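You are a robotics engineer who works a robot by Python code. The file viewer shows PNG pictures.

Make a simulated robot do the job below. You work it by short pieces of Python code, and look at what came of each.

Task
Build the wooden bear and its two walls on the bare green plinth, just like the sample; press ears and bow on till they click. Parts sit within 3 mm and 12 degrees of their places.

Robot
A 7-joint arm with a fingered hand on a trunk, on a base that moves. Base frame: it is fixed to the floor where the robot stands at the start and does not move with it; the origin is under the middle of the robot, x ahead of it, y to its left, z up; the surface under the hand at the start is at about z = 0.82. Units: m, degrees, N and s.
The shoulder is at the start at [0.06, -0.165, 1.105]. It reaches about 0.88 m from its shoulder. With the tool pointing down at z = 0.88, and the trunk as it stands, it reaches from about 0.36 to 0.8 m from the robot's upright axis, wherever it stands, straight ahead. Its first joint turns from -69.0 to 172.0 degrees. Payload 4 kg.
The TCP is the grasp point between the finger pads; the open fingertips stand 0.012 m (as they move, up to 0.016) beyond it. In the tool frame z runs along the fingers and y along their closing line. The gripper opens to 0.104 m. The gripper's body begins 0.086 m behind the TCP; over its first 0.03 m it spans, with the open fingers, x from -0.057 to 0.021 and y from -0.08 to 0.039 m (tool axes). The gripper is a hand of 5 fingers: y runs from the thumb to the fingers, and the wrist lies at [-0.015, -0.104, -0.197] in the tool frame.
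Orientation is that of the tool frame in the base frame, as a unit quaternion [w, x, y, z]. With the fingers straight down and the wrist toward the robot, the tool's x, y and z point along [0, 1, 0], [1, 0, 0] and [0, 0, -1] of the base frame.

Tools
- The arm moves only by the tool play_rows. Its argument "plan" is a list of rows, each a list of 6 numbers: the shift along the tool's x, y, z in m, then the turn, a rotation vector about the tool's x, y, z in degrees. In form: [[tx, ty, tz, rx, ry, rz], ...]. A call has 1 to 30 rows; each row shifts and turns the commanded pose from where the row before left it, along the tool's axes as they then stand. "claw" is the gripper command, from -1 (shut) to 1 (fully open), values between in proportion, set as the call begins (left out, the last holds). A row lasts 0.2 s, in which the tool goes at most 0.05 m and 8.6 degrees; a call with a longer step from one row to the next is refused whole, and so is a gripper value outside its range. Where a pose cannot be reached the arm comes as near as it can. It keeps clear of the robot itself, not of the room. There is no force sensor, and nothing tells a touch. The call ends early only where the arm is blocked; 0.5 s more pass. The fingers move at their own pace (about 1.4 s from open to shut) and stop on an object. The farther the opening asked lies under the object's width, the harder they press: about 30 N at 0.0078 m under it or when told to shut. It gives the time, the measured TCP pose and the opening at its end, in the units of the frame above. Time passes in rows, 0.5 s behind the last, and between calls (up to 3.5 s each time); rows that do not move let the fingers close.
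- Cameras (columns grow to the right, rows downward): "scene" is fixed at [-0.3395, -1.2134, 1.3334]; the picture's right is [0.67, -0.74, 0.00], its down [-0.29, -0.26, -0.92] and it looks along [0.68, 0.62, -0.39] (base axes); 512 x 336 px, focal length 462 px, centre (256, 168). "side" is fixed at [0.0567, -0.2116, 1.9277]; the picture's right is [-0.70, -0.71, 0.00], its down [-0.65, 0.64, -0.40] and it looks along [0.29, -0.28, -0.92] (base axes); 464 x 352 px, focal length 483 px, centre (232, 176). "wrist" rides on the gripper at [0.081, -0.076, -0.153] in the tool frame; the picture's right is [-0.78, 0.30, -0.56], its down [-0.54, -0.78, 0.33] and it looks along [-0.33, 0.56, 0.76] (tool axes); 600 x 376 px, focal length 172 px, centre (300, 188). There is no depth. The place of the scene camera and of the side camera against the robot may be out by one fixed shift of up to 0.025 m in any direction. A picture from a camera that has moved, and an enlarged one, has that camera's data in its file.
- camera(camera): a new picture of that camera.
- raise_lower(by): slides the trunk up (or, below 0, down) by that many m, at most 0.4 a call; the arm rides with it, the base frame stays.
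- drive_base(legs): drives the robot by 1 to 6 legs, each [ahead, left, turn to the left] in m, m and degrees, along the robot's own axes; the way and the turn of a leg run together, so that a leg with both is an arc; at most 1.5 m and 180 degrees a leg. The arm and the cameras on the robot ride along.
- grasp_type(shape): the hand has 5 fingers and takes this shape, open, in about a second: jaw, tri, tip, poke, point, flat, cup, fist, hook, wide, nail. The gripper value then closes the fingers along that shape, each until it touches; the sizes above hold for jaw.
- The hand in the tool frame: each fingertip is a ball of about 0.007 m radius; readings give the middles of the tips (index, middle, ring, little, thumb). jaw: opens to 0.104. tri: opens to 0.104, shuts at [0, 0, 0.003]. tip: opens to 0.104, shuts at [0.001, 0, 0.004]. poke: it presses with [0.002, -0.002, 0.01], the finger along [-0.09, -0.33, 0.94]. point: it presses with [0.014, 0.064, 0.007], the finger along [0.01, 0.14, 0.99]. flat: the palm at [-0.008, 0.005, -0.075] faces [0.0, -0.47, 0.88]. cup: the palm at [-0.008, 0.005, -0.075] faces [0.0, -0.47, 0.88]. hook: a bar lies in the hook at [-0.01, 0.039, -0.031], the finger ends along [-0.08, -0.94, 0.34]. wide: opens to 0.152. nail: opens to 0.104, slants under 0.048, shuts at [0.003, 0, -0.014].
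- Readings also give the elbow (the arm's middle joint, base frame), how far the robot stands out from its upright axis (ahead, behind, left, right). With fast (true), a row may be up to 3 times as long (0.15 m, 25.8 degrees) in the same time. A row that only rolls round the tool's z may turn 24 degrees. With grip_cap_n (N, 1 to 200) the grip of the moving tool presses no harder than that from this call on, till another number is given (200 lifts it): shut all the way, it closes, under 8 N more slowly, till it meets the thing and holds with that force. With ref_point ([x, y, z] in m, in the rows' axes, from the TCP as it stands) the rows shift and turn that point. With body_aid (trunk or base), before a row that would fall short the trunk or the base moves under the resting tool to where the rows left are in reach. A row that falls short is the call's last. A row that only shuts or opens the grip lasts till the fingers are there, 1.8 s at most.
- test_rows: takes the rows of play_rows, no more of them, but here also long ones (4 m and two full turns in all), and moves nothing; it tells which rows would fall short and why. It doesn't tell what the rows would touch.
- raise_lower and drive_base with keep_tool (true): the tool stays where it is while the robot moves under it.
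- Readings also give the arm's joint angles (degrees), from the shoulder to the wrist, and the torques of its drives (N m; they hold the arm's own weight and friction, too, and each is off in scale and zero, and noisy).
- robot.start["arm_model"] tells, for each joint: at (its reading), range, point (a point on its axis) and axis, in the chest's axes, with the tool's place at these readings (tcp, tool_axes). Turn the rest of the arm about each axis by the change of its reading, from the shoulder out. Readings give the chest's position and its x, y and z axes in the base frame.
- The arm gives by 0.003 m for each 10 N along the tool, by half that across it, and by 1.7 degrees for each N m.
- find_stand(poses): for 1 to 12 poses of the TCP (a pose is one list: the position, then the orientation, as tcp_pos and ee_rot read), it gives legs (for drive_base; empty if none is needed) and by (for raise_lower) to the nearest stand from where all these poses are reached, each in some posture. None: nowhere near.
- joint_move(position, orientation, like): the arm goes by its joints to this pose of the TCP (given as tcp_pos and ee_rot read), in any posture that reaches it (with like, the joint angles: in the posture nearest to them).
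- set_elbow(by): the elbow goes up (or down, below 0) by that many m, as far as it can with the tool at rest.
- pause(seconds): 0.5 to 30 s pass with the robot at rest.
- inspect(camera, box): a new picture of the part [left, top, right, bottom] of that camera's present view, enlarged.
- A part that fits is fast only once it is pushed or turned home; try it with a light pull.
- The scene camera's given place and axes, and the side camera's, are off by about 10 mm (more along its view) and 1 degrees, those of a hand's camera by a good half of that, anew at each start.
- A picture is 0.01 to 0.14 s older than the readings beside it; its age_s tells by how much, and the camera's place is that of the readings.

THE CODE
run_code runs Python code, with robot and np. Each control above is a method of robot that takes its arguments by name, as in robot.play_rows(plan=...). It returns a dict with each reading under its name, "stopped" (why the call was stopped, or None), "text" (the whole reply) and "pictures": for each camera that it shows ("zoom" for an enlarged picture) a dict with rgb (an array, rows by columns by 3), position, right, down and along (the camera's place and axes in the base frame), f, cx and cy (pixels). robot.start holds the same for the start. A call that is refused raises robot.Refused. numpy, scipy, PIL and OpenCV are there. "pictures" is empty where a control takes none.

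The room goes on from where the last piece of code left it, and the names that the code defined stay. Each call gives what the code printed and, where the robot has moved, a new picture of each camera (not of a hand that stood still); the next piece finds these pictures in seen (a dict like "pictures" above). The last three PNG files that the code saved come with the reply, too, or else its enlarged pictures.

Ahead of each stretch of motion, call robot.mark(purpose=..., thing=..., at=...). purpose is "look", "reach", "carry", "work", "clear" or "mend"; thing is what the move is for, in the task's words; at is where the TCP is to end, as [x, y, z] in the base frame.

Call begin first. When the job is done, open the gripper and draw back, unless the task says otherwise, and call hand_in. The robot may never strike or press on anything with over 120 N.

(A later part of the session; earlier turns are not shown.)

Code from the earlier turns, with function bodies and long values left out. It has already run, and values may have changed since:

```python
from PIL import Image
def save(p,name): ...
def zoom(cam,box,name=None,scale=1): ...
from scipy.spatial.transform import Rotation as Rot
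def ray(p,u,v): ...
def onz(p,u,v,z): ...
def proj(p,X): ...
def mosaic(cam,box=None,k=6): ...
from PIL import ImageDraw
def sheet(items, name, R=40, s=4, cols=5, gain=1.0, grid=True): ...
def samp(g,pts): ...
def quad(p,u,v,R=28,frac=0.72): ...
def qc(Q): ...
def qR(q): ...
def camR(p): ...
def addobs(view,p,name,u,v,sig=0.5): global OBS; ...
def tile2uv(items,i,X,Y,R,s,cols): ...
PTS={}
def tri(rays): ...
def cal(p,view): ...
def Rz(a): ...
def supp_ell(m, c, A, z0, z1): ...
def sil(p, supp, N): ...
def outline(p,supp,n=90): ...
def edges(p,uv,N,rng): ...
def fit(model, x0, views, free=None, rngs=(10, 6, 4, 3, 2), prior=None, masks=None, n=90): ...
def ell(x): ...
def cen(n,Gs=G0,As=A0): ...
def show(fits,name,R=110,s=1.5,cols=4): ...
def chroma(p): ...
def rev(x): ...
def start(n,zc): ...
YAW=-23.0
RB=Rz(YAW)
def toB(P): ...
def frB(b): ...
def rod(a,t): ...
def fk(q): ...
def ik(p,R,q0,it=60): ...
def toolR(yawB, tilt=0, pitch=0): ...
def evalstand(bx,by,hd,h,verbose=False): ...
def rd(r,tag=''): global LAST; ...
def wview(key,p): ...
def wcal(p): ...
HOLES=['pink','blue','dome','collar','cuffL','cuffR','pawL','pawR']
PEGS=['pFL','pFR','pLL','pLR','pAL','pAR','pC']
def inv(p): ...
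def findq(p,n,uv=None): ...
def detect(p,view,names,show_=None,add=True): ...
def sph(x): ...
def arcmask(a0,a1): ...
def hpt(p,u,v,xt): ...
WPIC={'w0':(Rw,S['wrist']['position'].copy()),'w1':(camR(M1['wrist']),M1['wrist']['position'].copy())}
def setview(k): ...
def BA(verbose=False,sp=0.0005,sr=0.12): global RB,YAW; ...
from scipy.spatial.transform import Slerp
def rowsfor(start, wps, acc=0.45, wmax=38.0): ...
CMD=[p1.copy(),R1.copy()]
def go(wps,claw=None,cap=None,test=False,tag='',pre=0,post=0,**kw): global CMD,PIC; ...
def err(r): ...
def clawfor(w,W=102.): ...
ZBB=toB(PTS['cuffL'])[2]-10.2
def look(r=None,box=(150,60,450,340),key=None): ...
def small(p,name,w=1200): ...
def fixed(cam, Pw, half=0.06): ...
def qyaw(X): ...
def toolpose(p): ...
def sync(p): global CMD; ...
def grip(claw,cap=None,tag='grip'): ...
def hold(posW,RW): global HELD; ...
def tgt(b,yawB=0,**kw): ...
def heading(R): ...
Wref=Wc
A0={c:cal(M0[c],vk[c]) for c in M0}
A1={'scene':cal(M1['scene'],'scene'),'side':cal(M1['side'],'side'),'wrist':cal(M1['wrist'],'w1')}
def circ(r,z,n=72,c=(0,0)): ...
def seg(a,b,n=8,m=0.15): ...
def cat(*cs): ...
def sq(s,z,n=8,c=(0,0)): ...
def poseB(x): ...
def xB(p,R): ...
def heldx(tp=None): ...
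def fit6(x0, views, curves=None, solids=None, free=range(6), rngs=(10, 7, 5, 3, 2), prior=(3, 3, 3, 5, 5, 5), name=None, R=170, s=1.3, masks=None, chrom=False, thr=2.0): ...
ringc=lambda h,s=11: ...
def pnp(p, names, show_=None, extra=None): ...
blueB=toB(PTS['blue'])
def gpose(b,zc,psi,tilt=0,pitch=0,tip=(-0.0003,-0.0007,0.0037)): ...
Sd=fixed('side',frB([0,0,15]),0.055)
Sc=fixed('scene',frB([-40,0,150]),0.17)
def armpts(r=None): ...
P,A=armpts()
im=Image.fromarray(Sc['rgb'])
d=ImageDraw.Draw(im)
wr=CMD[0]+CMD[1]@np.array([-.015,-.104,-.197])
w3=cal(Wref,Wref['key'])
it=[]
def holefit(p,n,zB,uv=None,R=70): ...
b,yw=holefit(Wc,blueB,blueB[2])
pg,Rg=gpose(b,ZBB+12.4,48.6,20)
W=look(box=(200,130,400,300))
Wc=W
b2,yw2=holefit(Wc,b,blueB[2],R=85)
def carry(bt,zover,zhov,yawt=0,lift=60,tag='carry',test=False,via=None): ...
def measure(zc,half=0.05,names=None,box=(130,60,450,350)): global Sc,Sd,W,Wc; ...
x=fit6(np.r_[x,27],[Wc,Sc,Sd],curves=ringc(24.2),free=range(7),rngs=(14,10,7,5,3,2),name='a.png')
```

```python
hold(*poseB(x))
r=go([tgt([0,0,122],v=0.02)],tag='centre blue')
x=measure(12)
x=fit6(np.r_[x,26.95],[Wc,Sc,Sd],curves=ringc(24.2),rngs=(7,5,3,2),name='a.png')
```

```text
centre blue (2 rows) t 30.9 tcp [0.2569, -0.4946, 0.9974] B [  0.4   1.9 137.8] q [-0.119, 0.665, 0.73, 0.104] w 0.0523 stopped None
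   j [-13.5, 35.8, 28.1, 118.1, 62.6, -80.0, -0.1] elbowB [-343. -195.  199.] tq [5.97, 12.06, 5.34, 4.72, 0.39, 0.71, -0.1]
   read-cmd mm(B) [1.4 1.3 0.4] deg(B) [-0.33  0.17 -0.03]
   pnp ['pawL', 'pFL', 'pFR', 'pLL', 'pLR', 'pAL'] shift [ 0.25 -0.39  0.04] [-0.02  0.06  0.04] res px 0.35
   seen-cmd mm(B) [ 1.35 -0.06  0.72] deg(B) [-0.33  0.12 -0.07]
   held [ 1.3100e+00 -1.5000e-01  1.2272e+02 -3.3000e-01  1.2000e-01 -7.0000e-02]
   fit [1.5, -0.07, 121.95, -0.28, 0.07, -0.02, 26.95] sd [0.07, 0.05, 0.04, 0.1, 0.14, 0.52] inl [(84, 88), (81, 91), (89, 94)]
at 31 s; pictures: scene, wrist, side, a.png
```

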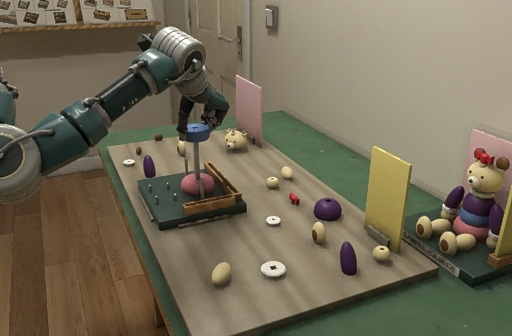

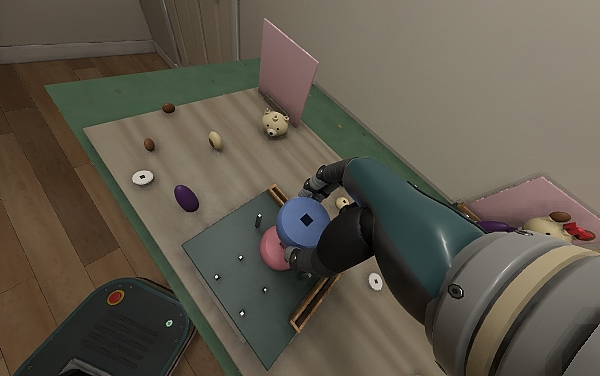

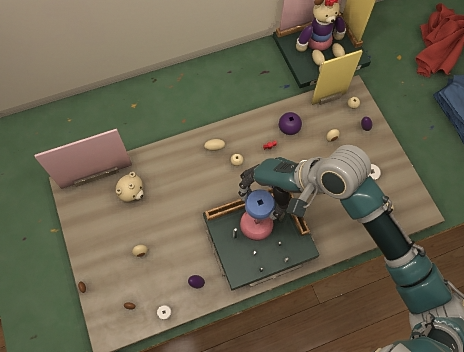

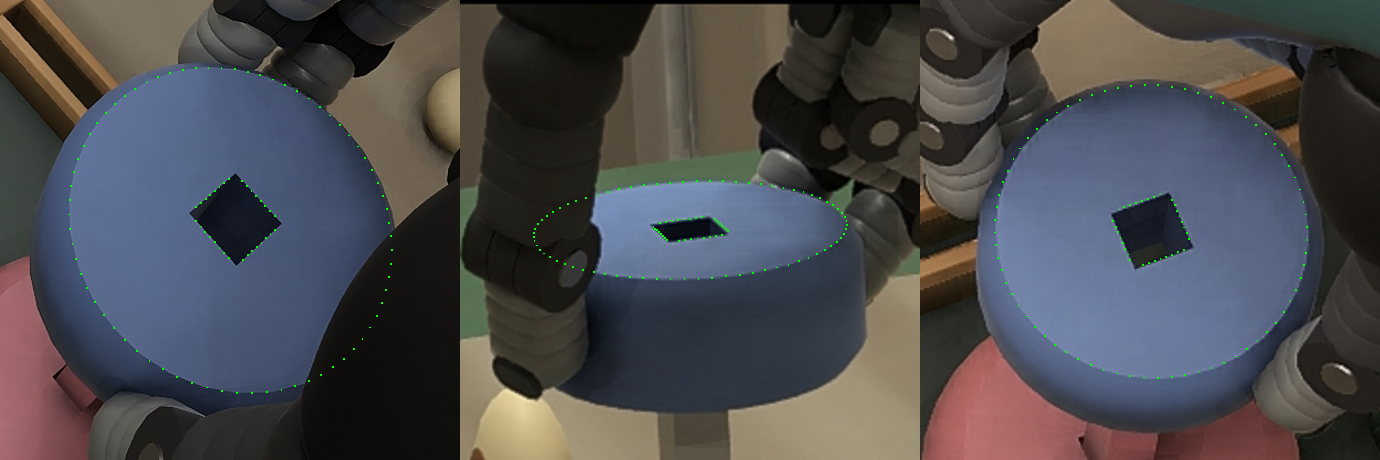

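```python
DEV=RB@np.array([-0.5,-0.5,1.2])*1e-3
def sync(p):
    global CMD,DEV
    t,R=toolpose(p); print('   seen-cmd mm(B)',((t-CMD[0])@RB*1e3).round(2),'deg(B)',(np.degrees(Rot.from_matrix(R@CMD[1].T).as_rotvec())@RB).round(2))
    DEV=(DEV+t-CMD[0])*0.75; CMD=[t,R]
def go(wps,claw=None,cap=None,test=False,tag='',pre=0,post=0,k=None,**kw):
    global CMD,DEV
    if k is None:
        L=np.linalg.norm(np.asarray(wps[-1]['p'])-CMD[0]); k=0.25 if L<0.008 else (0.6 if L<0.04 else 0.9)
    rows,XX,RR=rowsfor([CMD[0]-k*DEV,CMD[1]],wps); rows=[[0.]*6]*pre+rows+[[0.]*6]*post
    if test:
        r=robot.test_rows(plan=rows); print(len(rows),'rows:',r['text'].split('\nfingertips')[0]); return r
    a=dict(plan=rows,**kw)
    if claw is not None: a['claw']=float(claw)
    if cap is not None: a['grip_cap_n']=cap
    r=robot.play_rows(**a); CMD=[XX[-1],RR[-1]]; DEV=DEV*(1-k); rd(r,tag+' (%d rows)'%len(rows)); err(r); return r
hold(*poseB(x))
r=go([tgt([0,0,121],v=0.015,r=0.001),tgt([0,0,113],v=0.02,r=0.002),tgt([0,0,40],v=0.08,r=0.003),tgt([0,0,29.3],v=0.03)],tag='seat blue',k=0.5)
x=measure(12)
x=fit6(np.r_[x,26.95],[Wc,Sc,Sd],curves=lambda x:circ(26.95,24.2),free=range(5),name='a.png'); small(Wc,'b.png')
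```

```text
seat blue (10 rows) t 33.4 tcp [0.2556, -0.4929, 0.905] B [-1.5  3.  45.4] q [-0.118, 0.666, 0.729, 0.105] w 0.0519 stopped None
   j [-16.2, 30.1, 23.0, 108.8, 59.0, -69.3, -10.4] elbowB [-372. -176.  182.] tq [4.47, 10.78, 5.22, 5.84, 0.4, 0.6, -0.1]
   read-cmd mm(B) [-0.3  2.4 -0.1] deg(B) [-0.22 -0.   -0.17]
   pnp ['pFL', 'pLL', 'pLR', 'pAL'] shift [ 0.02 -1.21  0.08] [-0.02  0.05 -0.03] res px 0.1
   seen-cmd mm(B) [0.15 0.38 0.53] deg(B) [-0.2   0.01 -0.07]
   held [ 1.400e-01  3.200e-01  2.984e+01 -2.000e-01  1.000e-02 -7.000e-02]
   fit [-0.34, 0.36, 30.41, -0.16, 0.51, -0.07, 26.95] sd [0.09, 0.06, 0.05, 0.12, 0.15] inl [(46, 51), (49, 52), (62, 72)]
at 33 s; pictures: scene, wrist, side, a.png, b.png
```

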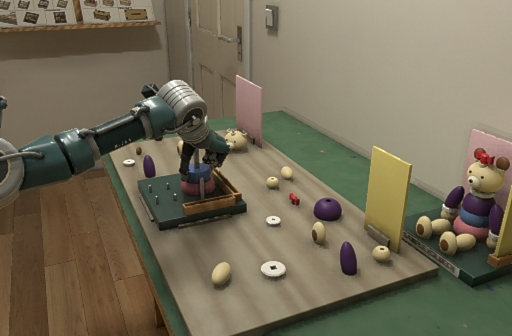

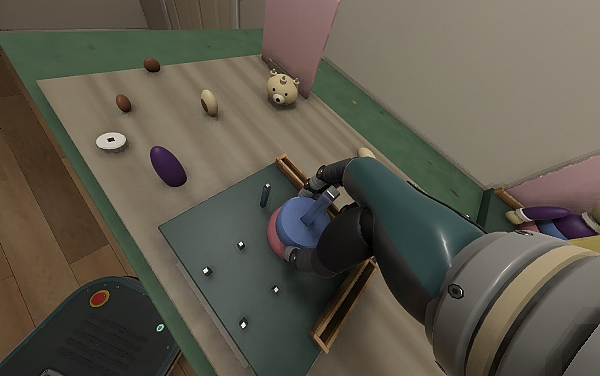

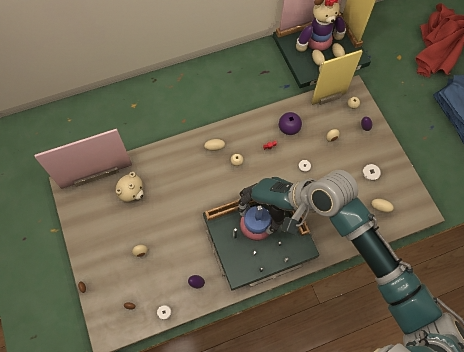

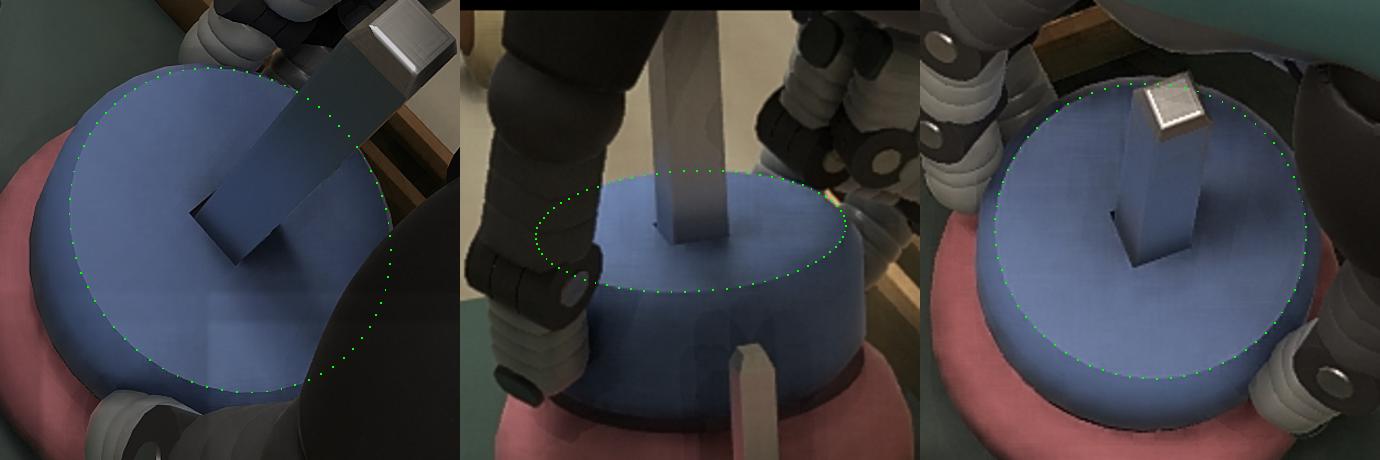

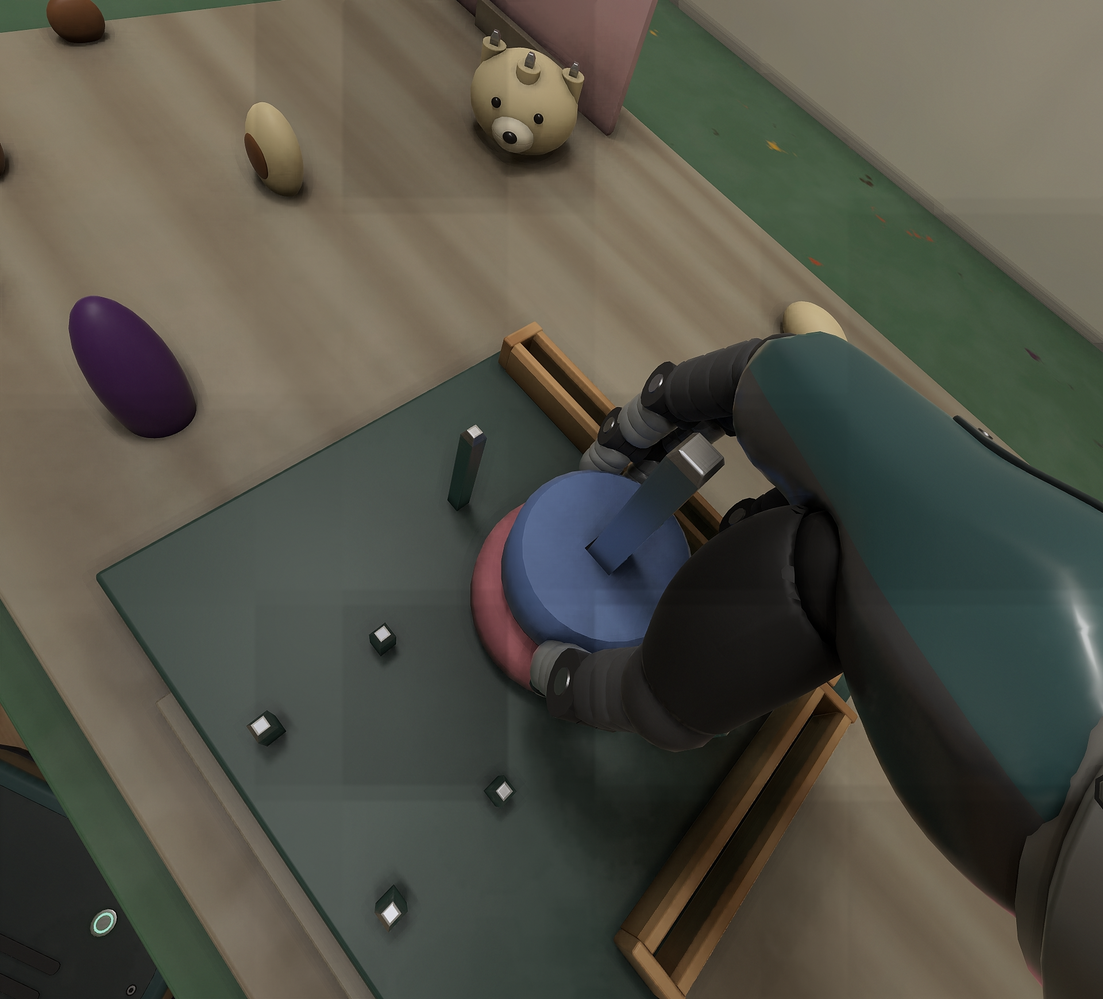

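```python
robot.mark(purpose='clear',thing='blue ring of the body',at=(CMD[0]+[0,0,0.1]).tolist())
r=go([dict(p=CMD[0]+[0,0,-0.001])],claw=clawfor(74),tag='open',post=2,k=0)
domeB=toB(PTS['dome'])
pg,Rg=gpose(domeB,ZBB+10,10,0)
robot.mark(purpose='reach',thing='purple top of the body',at=pg.tolist())
def reach(pg,Rg,up,hov=0.035,claw=None,tag='reach',test=False,zmid=None,rup=0.018,via=None):
    top=CMD[0]+[0,0,up]; d=pg-CMD[0]; d[2]=0; L=np.linalg.norm(d)
    w=[dict(p=top,r=rup)]
    if via is None:
        mid=top+d/L*min(0.09,L*0.45)
        if zmid is not None: mid[2]=frB([0,0,zmid])[2]
        Rm=Slerp([0,1],Rot.from_matrix([CMD[1],Rg]))(0.35).as_matrix(); w.append(dict(p=mid,R=Rm,r=0.05))
    else: w+=via
    w+=[dict(p=pg+[0,0,hov+0.045],R=Rg,r=0.035),dict(p=pg+[0,0,hov],v=0.1)]
    return go(w,claw=claw,tag=tag,test=test)
reach(pg,Rg,0.1,0.042,test=True)
r=reach(pg,Rg,0.1,0.042,tag='hover dome')
W=look(box=(130,60,450,350)); Wc=pnp(W,HOLES+PEGS,'b.png'); sync(Wc); small(Wc,'a.png')
b,yw=holefit(Wc,domeB,domeB[2])
Sc=fixed('scene',frB([0,0,40]),0.055); Sd=fixed('side',frB([0,0,40]),0.055)
x=fit6([0,0,28.8,0,0,0],[Sc,Sd],curves=lambda x:circ(26.95,24.2),free=range(5),name='c.png')
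```

```text
open (3 rows) t 35.2 tcp [0.2543, -0.4934, 0.9046] B [-2.5  2.  45. ] q [-0.118, 0.665, 0.73, 0.105] w 0.0748 stopped None
   j [-16.3, 30.0, 22.9, 108.7, 58.8, -69.1, -10.5] elbowB [-370. -175.  183.] tq [4.85, 11.31, 5.41, 5.44, 0.45, 0.61, -0.11]
   read-cmd mm(B) [-1.4  1.1 -0. ] deg(B) [-0.01 -0.04  0.06]
13 rows: every row is in reach
hover dome (13 rows) t 38.8 tcp [0.3922, -0.7483, 0.8938] B [ 223.9 -178.9   34.2] q [-0.001, 0.781, 0.624, 0.003] w 0.0749 stopped None
   j [18.4, 44.3, 10.4, 59.3, 47.5, -55.5, -18.2] elbowB [-200. -171.  243.] tq [11.23, 17.04, 5.54, 5.4, 0.19, 0.66, -0.09]
   read-cmd mm(B) [ 1.2  3.7 -1. ] deg(B) [ 0.36 -0.06  0.21]
   pnp ['dome', 'pawR'] shift [-0.68 -0.45  0.45] [-0.05  0.06 -0.03] res px 0.07
   seen-cmd mm(B) [ 0.11  2.36 -1.01] deg(B) [ 0.24 -0.03  0.23]
   hole [ 222.11 -183.08   12.71] yaw -1.54 sides [10.97 10.93 10.91 10.97]
   fit [-0.34, 0.4, 28.55, 0.08, 0.03, 0.0] sd [0.07, 0.06, 0.04, 0.1, 0.12] inl [(65, 68), (69, 70)]
at 39 s; pictures: scene, wrist, side, b.png, a.png, c.png
```

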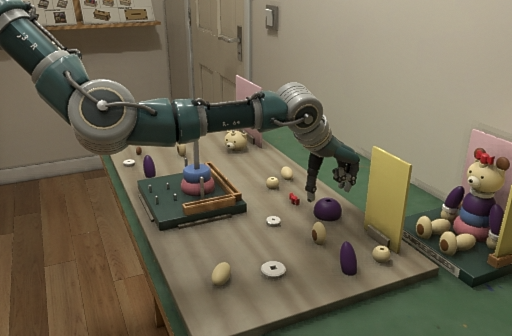

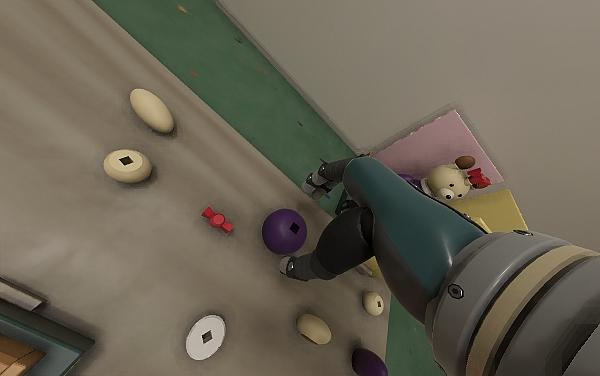

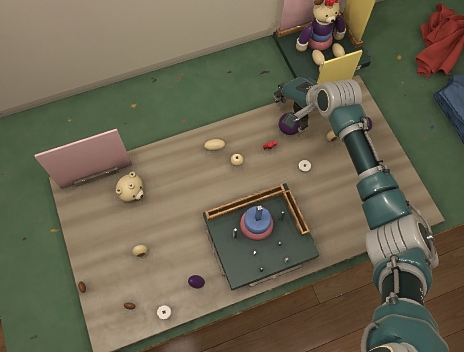

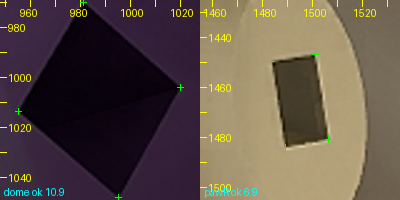

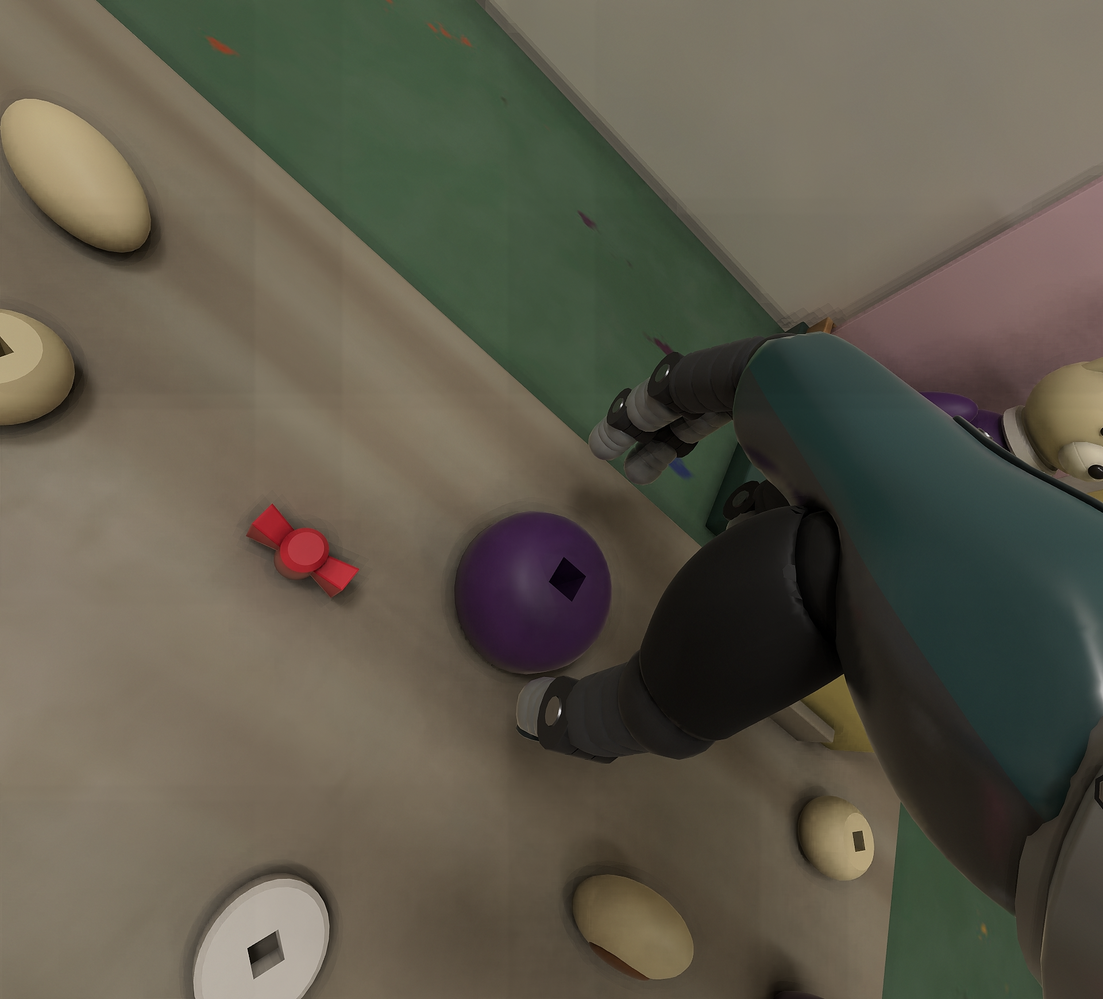

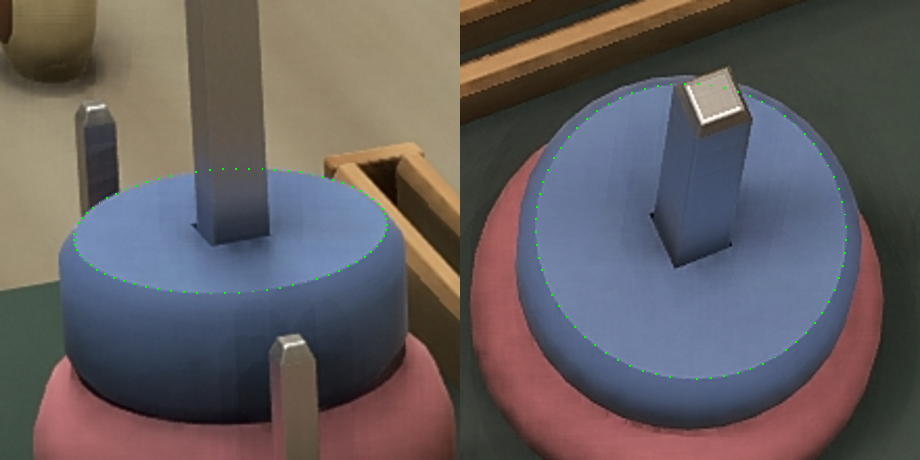

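```python
ZBB=-20.3
pg,Rg=gpose(b,ZBB+10.3,10,0)
r=go([dict(p=pg+[0,0,0.01],R=Rg,v=0.08,r=0.004),dict(p=pg,v=0.04)],tag='round dome')
r=grip(-1,10)
W=look(box=(230,150,380,290)); Wc=W; sync(Wc); small(Wc,'a.png')
b2,yw2=holefit(Wc,b,domeB[2],R=90)
hold(frB([b2[0],b2[1],ZBB]),Rz(YAW+yw2)); print(HELD[0]*1e3)
HOLES.remove('dome')
```

```text
round dome (4 rows) t 40.1 tcp [0.3909, -0.7512, 0.8537] B [ 223.8 -182.1   -5.9] q [0.002, 0.784, 0.621, 0.003] w 0.0749 stopped None
   j [19.9, 42.0, 9.5, 52.0, 48.1, -49.8, -22.8] elbowB [-195. -160.  236.] tq [12.63, 15.67, 4.36, 5.05, 0.21, 0.79, -0.15]
   read-cmd mm(B) [1.1 0.5 0.4] deg(B) [ 0.19 -0.37 -0.28]
grip t 41.8 tcp [0.3909, -0.7513, 0.8536] B [ 223.9 -182.2   -6. ] q [0.002, 0.784, 0.621, 0.002] w 0.0506 stopped None
   j [19.9, 42.0, 9.5, 52.0, 48.0, -49.8, -22.8] elbowB [-195. -160.  236.] tq [11.81, 15.82, 4.87, 5.91, 0.26, 0.76, -0.09]
   read-cmd mm(B) [1.1 0.5 0.3] deg(B) [ 0.09 -0.31 -0.28]
   tips [[8.7, 32.4, 3.8], [-9.3, 32.1, 4.2], [-25.6, -7.0, -60.1], [-36.1, -6.8, -66.4], [0.8, -34.8, 3.0]]
   seen-cmd mm(B) [1.25 0.5  0.26] deg(B) [ 0.09 -0.29 -0.23]
   hole [ 223.22 -181.12   12.71] yaw -1.31 sides [10.97 10.99 10.94 10.94]
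[ 1.14631291 -0.67275308 14.26143367]
at 42 s; pictures: scene, wrist, side, a.png
```

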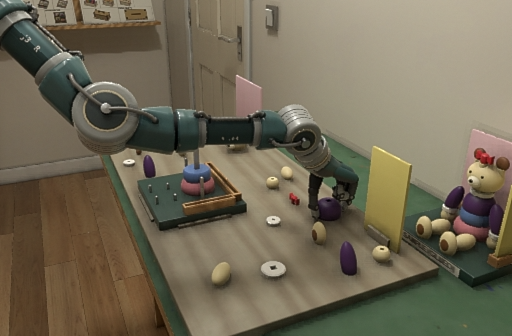

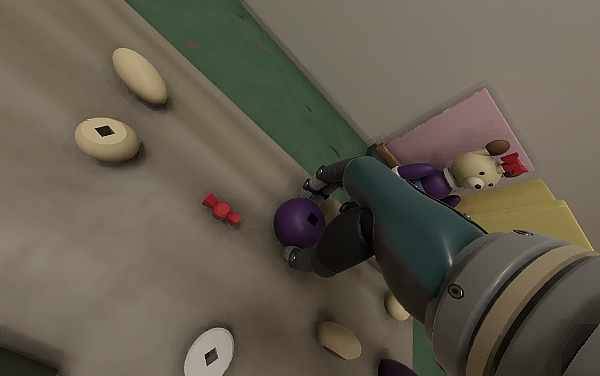

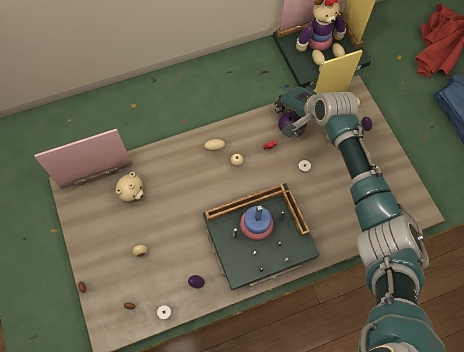

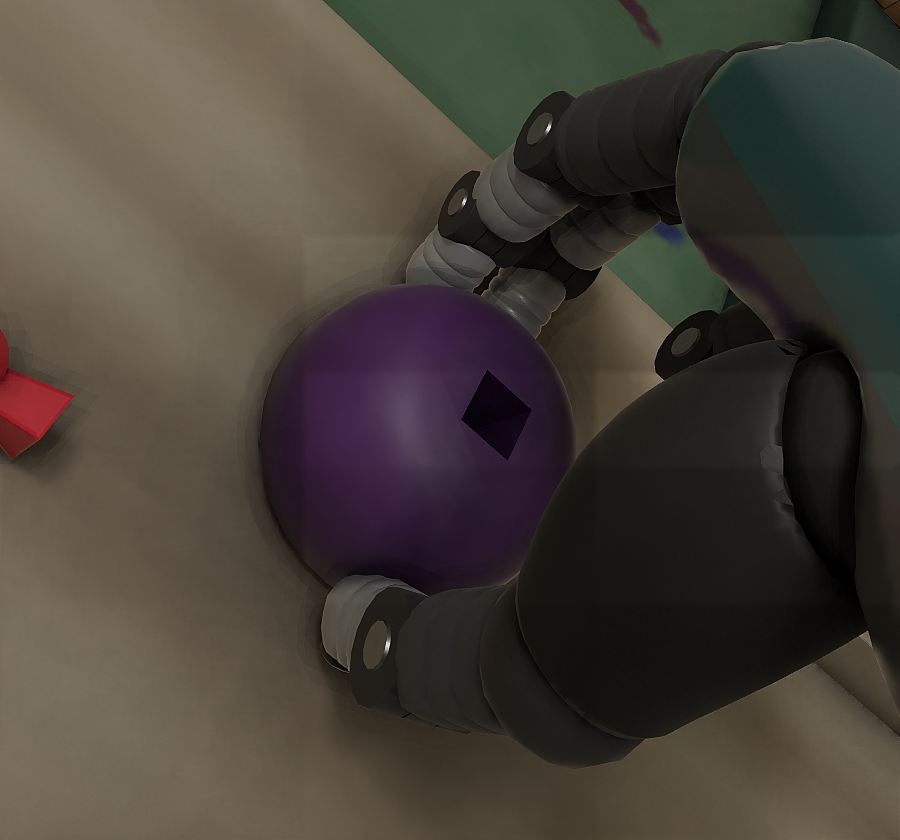

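```python
P=PTS['dome']*1e3; zb=frB([0,0,ZBB])[2]*1e3
xd,info=fit(rev,[P[0],P[1],zb,8.7,29.7,28.3,33.0],[chroma(A0['scene']),chroma(A0['side']),chroma(A1['side']),chroma(A1['wrist'])],[3,4,5],rngs=(5,3,2)); print(xd,info)
def solid(zc,a,b,c,top=99,shear=0):
    A=np.array([[a,0,0],[0,b,shear*c],[0,0,c]])*1e-3; cc=np.array([0,shear*zc,zc])*1e-3
    return lambda m:supp_ell(m,cc,A,0,top*1e-3)
domeS=solid(xd[3],xd[4],xd[4],xd[5],33.0)
robot.mark(purpose='carry',thing='purple top of the body',at=tgt([0,0,52.7])['p'].tolist())
carry([0,0],138,124,test=True)
r=carry([0,0],138,124,tag='carry dome')
x=measure(15)
x=fit6(x,[Wc,Sc,Sd],curves=lambda x:sq(11,33.0,10),solids=[domeS],name='a.png')
```

```text
[ 388.91341114 -751.39065586  839.25284389    9.10805037   28.91198043
   27.92911268   33.        ] {'rms': np.float64(0.405720344363713), 'inl': np.float64(0.9772727272727273), 'sd': array([0.08122486, 0.03071341, 0.17476001]), 'n': 352}
13 rows: every row is in reach
carry dome (13 rows) t 45.2 tcp [0.2533, -0.497, 0.9987] B [ -2.   -1.7 139.1] q [-0.001, 0.776, 0.631, 0.001] w 0.0498 stopped None
   j [-13.5, 35.6, 17.6, 131.3, 29.3, -84.7, 21.9] elbowB [-345. -192.  196.] tq [4.71, 9.79, 5.81, 4.21, -0.24, 0.84, -0.15]
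   read-cmd mm(B) [-2.8 -0.7  0.9] deg(B) [0.06 0.34 0.11]
numpy/_core/fromnumeric.py:3860: RuntimeWarning: Mean of empty slice.
  return _methods._mean(a, axis=axis, dtype=dtype,
numpy/_core/_methods.py:144: RuntimeWarning: invalid value encountered in scalar divide
  ret = ret.dtype.type(ret / rcount)
   pnp ['collar', 'pLL', 'pLR', 'pAL'] shift [ 0.45 -0.32 -0.04] [0.04 0.01 0.02] res px 0.24
   seen-cmd mm(B) [-1.74 -0.59  1.09] deg(B) [0.09 0.27 0.18]
   held [-1.810e+00 -5.700e-01  1.251e+02  9.000e-02  2.700e-01  1.800e-01]
   fit [-2.19, 0.79, 125.36, 1.68, 0.02, 0.76] sd [0.08, 0.07, 0.05, 0.13, 0.16, 0.61] inl [(40, 40), (32, 58), (27, 40), (40, 69), (22, 31), (31, 48)]
at 45 s; pictures: scene, wrist, side, a.png
```

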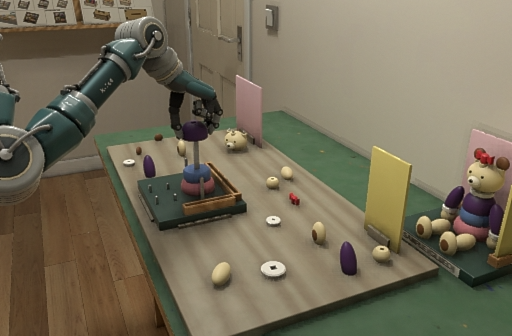

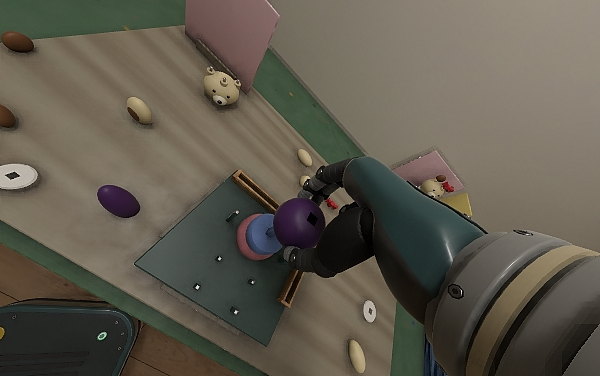

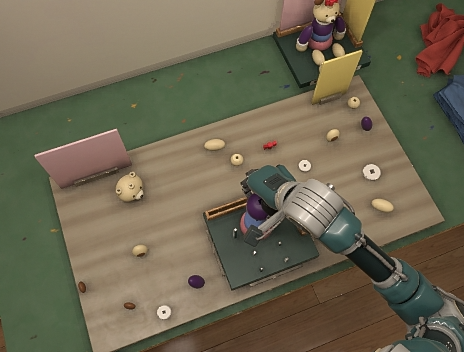

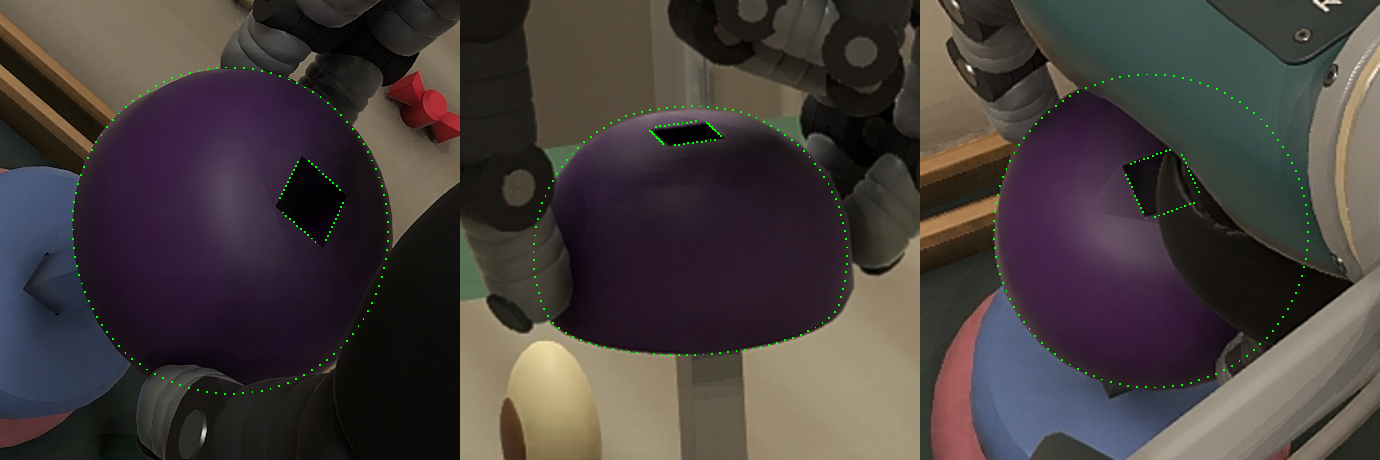

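```python
import warnings; warnings.filterwarnings('ignore')
x[1]-=0.25; x[3]-=0.4
hold(*poseB(x))
r=go([tgt([0,0,121.5],v=0.02)],tag='centre dome')
x=measure(15)
x=fit6(x,[Wc,Sc,Sd],curves=lambda x:sq(11,33.0,10),solids=[solid(8.9,29.3,29.3,28.0,33)],name='a.png')
```

```text
centre dome (2 rows) t 46.1 tcp [0.2568, -0.4982, 0.9947] B [  1.7  -1.5 135.1] q [0.007, 0.78, 0.626, -0.007] w 0.0497 stopped None
   j [-13.0, 35.5, 16.0, 130.9, 26.7, -84.8, 22.6] elbowB [-339. -191.  193.] tq [4.91, 10.84, 5.23, 4.54, -0.15, 0.85, -0.13]
   read-cmd mm(B) [ 0.5  0.4 -0.4] deg(B) [ 0.01 -0.3  -0.04]
   pnp ['collar', 'pFL', 'pLL', 'pLR', 'pAL'] shift [ 0.85 -0.19 -0.06] [0.03 0.01 0.04] res px 0.35
   seen-cmd mm(B) [ 0.49  0.16 -0.36] deg(B) [ 0.04 -0.32 -0.04]
   held [ 5.7000e-01  1.7000e-01  1.2113e+02  4.0000e-02 -3.2000e-01 -4.0000e-02]
   fit [0.94, -0.79, 120.62, -0.98, -0.39, -0.03] sd [0.07, 0.08, 0.04, 0.13, 0.15, 0.53] inl [(40, 40), (22, 60), (39, 40), (75, 83), (8, 20), (25, 43)]
at 46 s; pictures: scene, wrist, side, a.png
```

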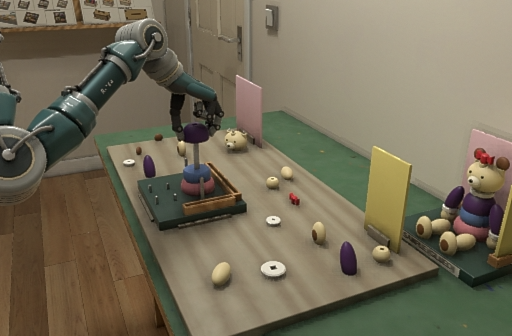

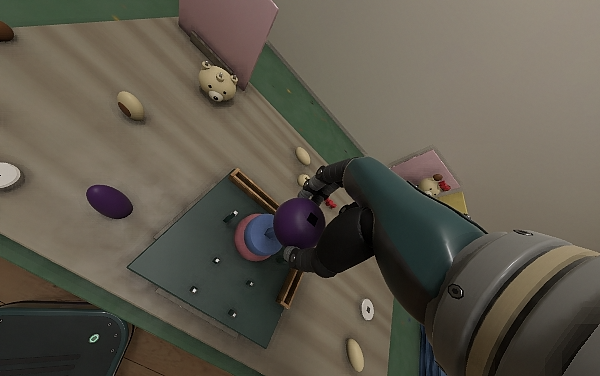

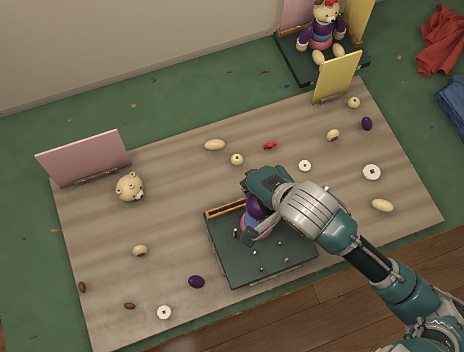

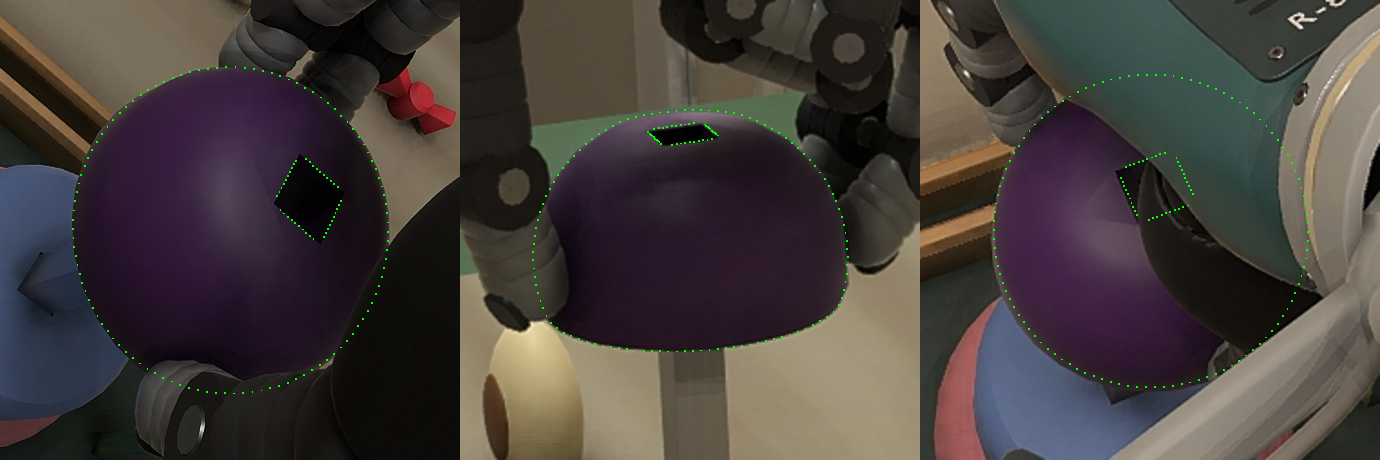

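```python
r_=robot.inspect(camera='wrist',box=[250,180,350,243]); print(r_['text'][:600]); print(r_['pictures']['zoom']['position'],WPIC[W['key']][1])
Wold=Wc
x=measure(15)
for vs in ([Wc,Sc],[Sc,Sd],[Wold,Sc]):
    xx=fit6(x,vs,curves=lambda x:sq(11,33.0,10),free=[0,1,2],rngs=(6,4,2))
x=fit6(x,[Wc,Sc,Sd],curves=lambda x:sq(11,33.0,10),solids=[solid(8.9,29.1,29.1,28.0,33)],name='a.png')
```

```text
5.97 times; it has an f, cx and cy of its own
[ 0.1979 -0.3994  1.1458] [ 0.1979 -0.3994  1.1458]
   pnp ['collar', 'pFL', 'pLL', 'pLR', 'pAL'] shift [ 0.85 -0.18 -0.07] [0.03 0.01 0.04] res px 0.37
   seen-cmd mm(B) [ 0.    0.   -0.01] deg(B) [-0. -0.  0.]
   held [ 5.7000e-01  1.7000e-01  1.2112e+02  4.0000e-02 -3.2000e-01 -4.0000e-02]
   fit [1.11, -0.39, 120.31, 0.04, -0.32, -0.04] sd [0.06, 0.05, 0.07] inl [(40, 40), (30, 40)]
   fit [0.82, 0.35, 120.46, 0.04, -0.32, -0.04] sd [0.09, 0.06, 0.09] inl [(30, 40), (19, 21)]
   fit [1.12, -0.4, 120.31, 0.04, -0.32, -0.04] sd [0.06, 0.05, 0.07] inl [(40, 40), (30, 40)]
   fit [0.92, -0.64, 120.59, -0.71, -0.34, 0.01] sd [0.07, 0.08, 0.04, 0.13, 0.14, 0.53] inl [(40, 40), (18, 49), (40, 40), (72, 85), (8, 19), (19, 41)]
at 46 s; pictures: a.png
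```

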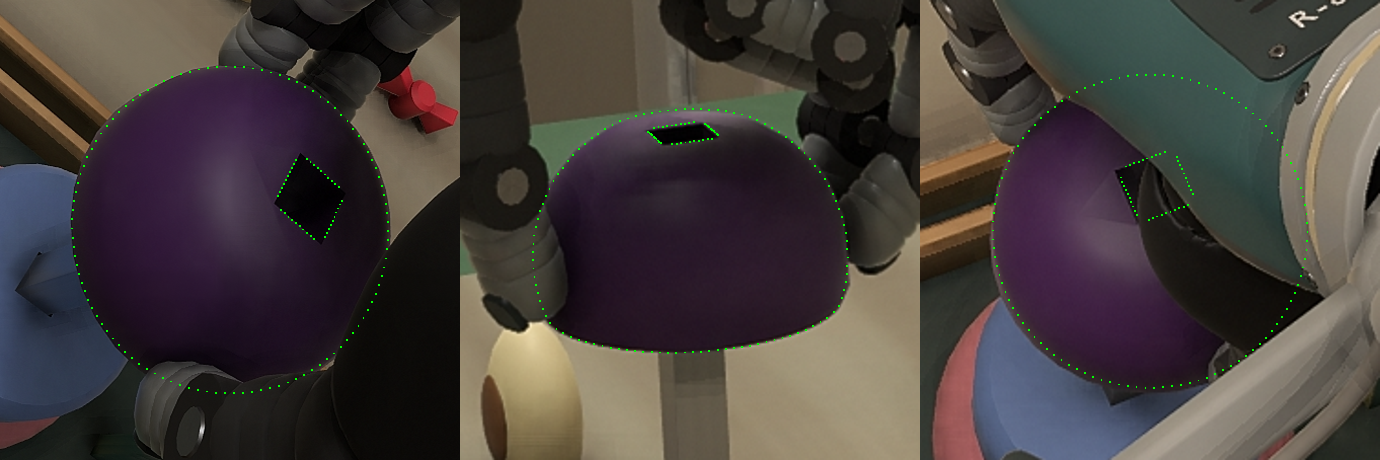

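```python
hold(*poseB([0.9,0.1,120.5,-0.2,-0.33,0]))
r=go([tgt([0,0,119.8],v=0.01,r=0.001),tgt([0,0,113],v=0.02,r=0.002),tgt([0,0,62],v=0.08,r=0.003),tgt([0,0,52.7],v=0.03)],tag='seat dome',k=0.4)
x=measure(15)
x=fit6(x,[Wc,Sc,Sd],solids=[solid(8.9,29.2,29.2,28.0,33)],free=[0,1,2],name='a.png'); small(Wc,'b.png')
```

```text
seat dome (8 rows) t 47.9 tcp [0.2563, -0.4967, 0.9271] B [ 0.6 -0.3 67.5] q [0.002, 0.78, 0.626, -0.007] w 0.0494 stopped None
   j [-17.2, 31.2, 12.6, 124.1, 21.5, -73.7, 20.4] elbowB [-373. -181.  185.] tq [4.06, 9.17, 5.16, 5.43, -0.16, 0.71, -0.14]
   read-cmd mm(B) [-0.3  1.6  0.2] deg(B) [ 0.05  0.19 -0.  ]
   pnp ['collar', 'pFL', 'pLL', 'pLR', 'pAL'] shift [-0.05 -0.12  0.7 ] [-0.02 -0.05 -0.01] res px 1.04
   seen-cmd mm(B) [-0.14  0.59  0.56] deg(B) [0.04 0.18 0.01]
   held [-1.900e-01  6.000e-01  5.326e+01  4.000e-02  1.800e-01  1.000e-02]
   fit [-0.12, 0.33, 52.99, 0.04, 0.18, 0.01] sd [0.05, 0.04, 0.05] inl [(31, 58), (59, 86), (37, 55)]
at 48 s; pictures: scene, wrist, side, a.png, b.png
```

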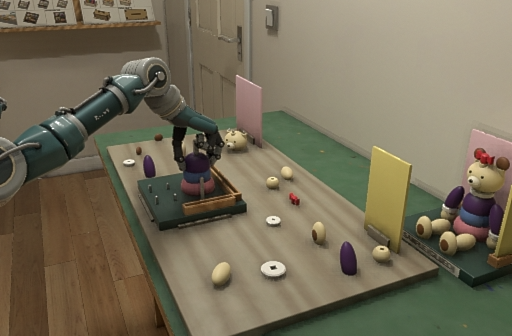

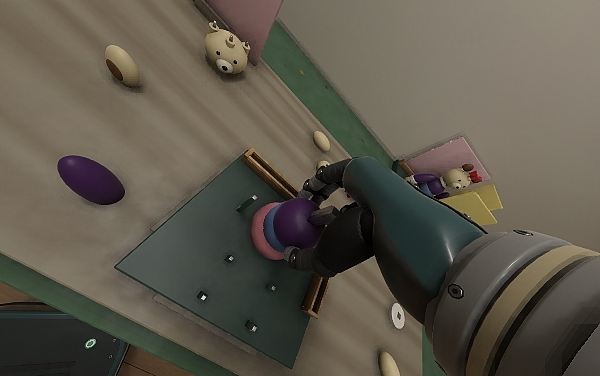

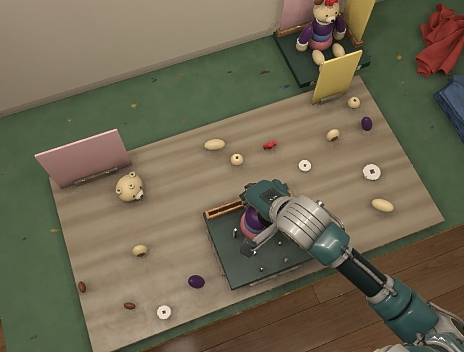

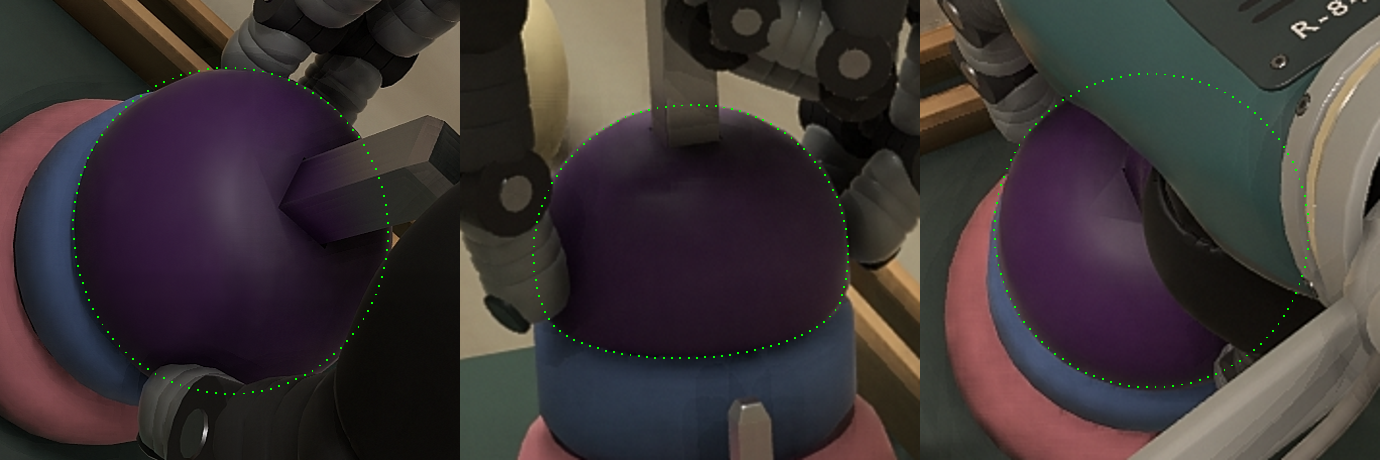

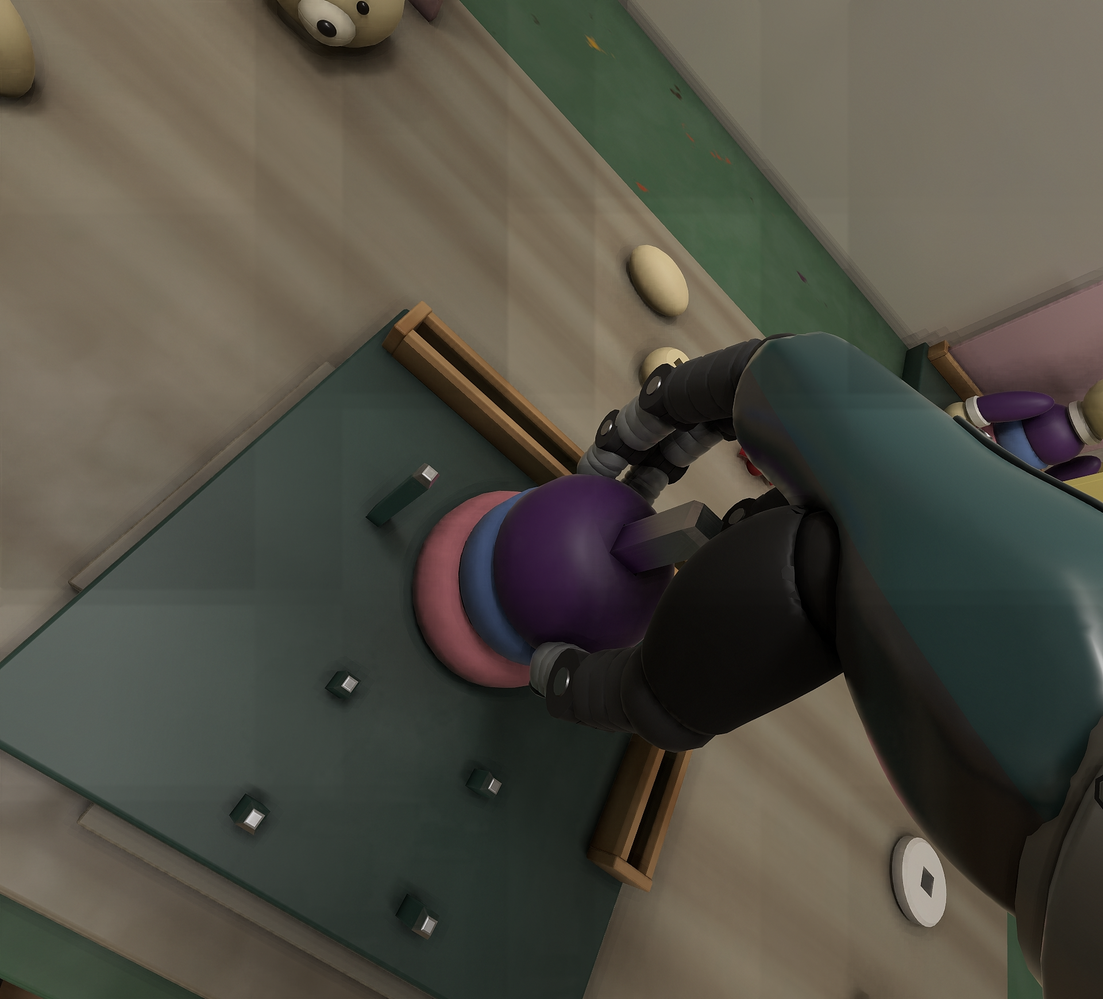

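```python
robot.mark(purpose='clear',thing='purple top of the body',at=(CMD[0]+[0,0,0.075]).tolist())
r=grip(clawfor(66),tag='open')
colB=toB(PTS['collar'])
pg,Rg=gpose(colB,ZBB+8.6,-10,0)
robot.mark(purpose='reach',thing='white collar',at=pg.tolist())
r=reach(pg,Rg,0.078,0.022,tag='hover collar')
W=look(box=(130,60,450,350)); Wc=pnp(W,HOLES+PEGS,'b.png'); sync(Wc); small(Wc,'a.png')
b,yw=holefit(Wc,colB,colB[2],R=80)
def plinth(show_=None):
    p=fixed('side',frB([-45,0,30]),0.075); o=detect(p,'side',PEGS,show_,add=False)
    for n,uv in o.items(): print('   ',n,(toB(onz(p,*uv,PTS[n][2]))-toB(PTS[n]))[:2].round(2),end='')
    print(); return p
p=plinth(); small(p,'c.png')
```

```text
open t 49.4 tcp [0.2564, -0.4971, 0.9252] B [ 0.9 -0.6 65.6] q [0.002, 0.78, 0.626, -0.007] w 0.0662 stopped None
   j [-17.0, 31.2, 12.4, 123.9, 21.4, -73.7, 20.4] elbowB [-371. -177.  183.] tq [5.0, 9.7, 4.89, 5.34, -0.28, 0.68, -0.08]
   read-cmd mm(B) [ 0.1  0.6 -2.3] deg(B) [ 0.01  0.02 -0.01]
   tips [[8.8, 39.4, 4.2], [-8.6, 42.3, 3.6], [-25.3, -5.8, -57.5], [-37.0, -8.2, -62.8], [-0.3, -42.4, 3.2]]
hover collar (13 rows) t 52.4 tcp [0.1613, -0.799, 0.8743] B [  31.1 -315.7   14.7] q [0.003, 0.878, 0.478, -0.003] w 0.0662 stopped None
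   j [-23.1, 35.1, 44.8, 87.0, 43.3, -56.0, -5.2] elbowB [-386. -216.  210.] tq [2.22, 15.22, 6.33, 5.36, -0.03, 0.83, -0.06]
   read-cmd mm(B) [ 0.8 -1.5  0.7] deg(B) [-0.48 -0.05  0.09]
   pnp ['collar', 'pawR'] shift [-0.59  0.31 -0.04] [-0.03 -0.    0.01] res px 0.06
   seen-cmd mm(B) [-0.39 -1.69  0.03] deg(B) [-0.45  0.03  0.08]
   hole [  29.62 -314.42  -10.26] yaw -7.66 sides [11.   10.89 10.95 11.03]
    pFL [0.03 0.03]    pFR [ 0.02 -0.  ]    pLL [0.03 0.06]    pLR [0.02 0.07]    pAL [-0.    0.07]    pAR [-0.07  0.02]
at 52 s; pictures: scene, wrist, side, b.png, a.png, c.png
```

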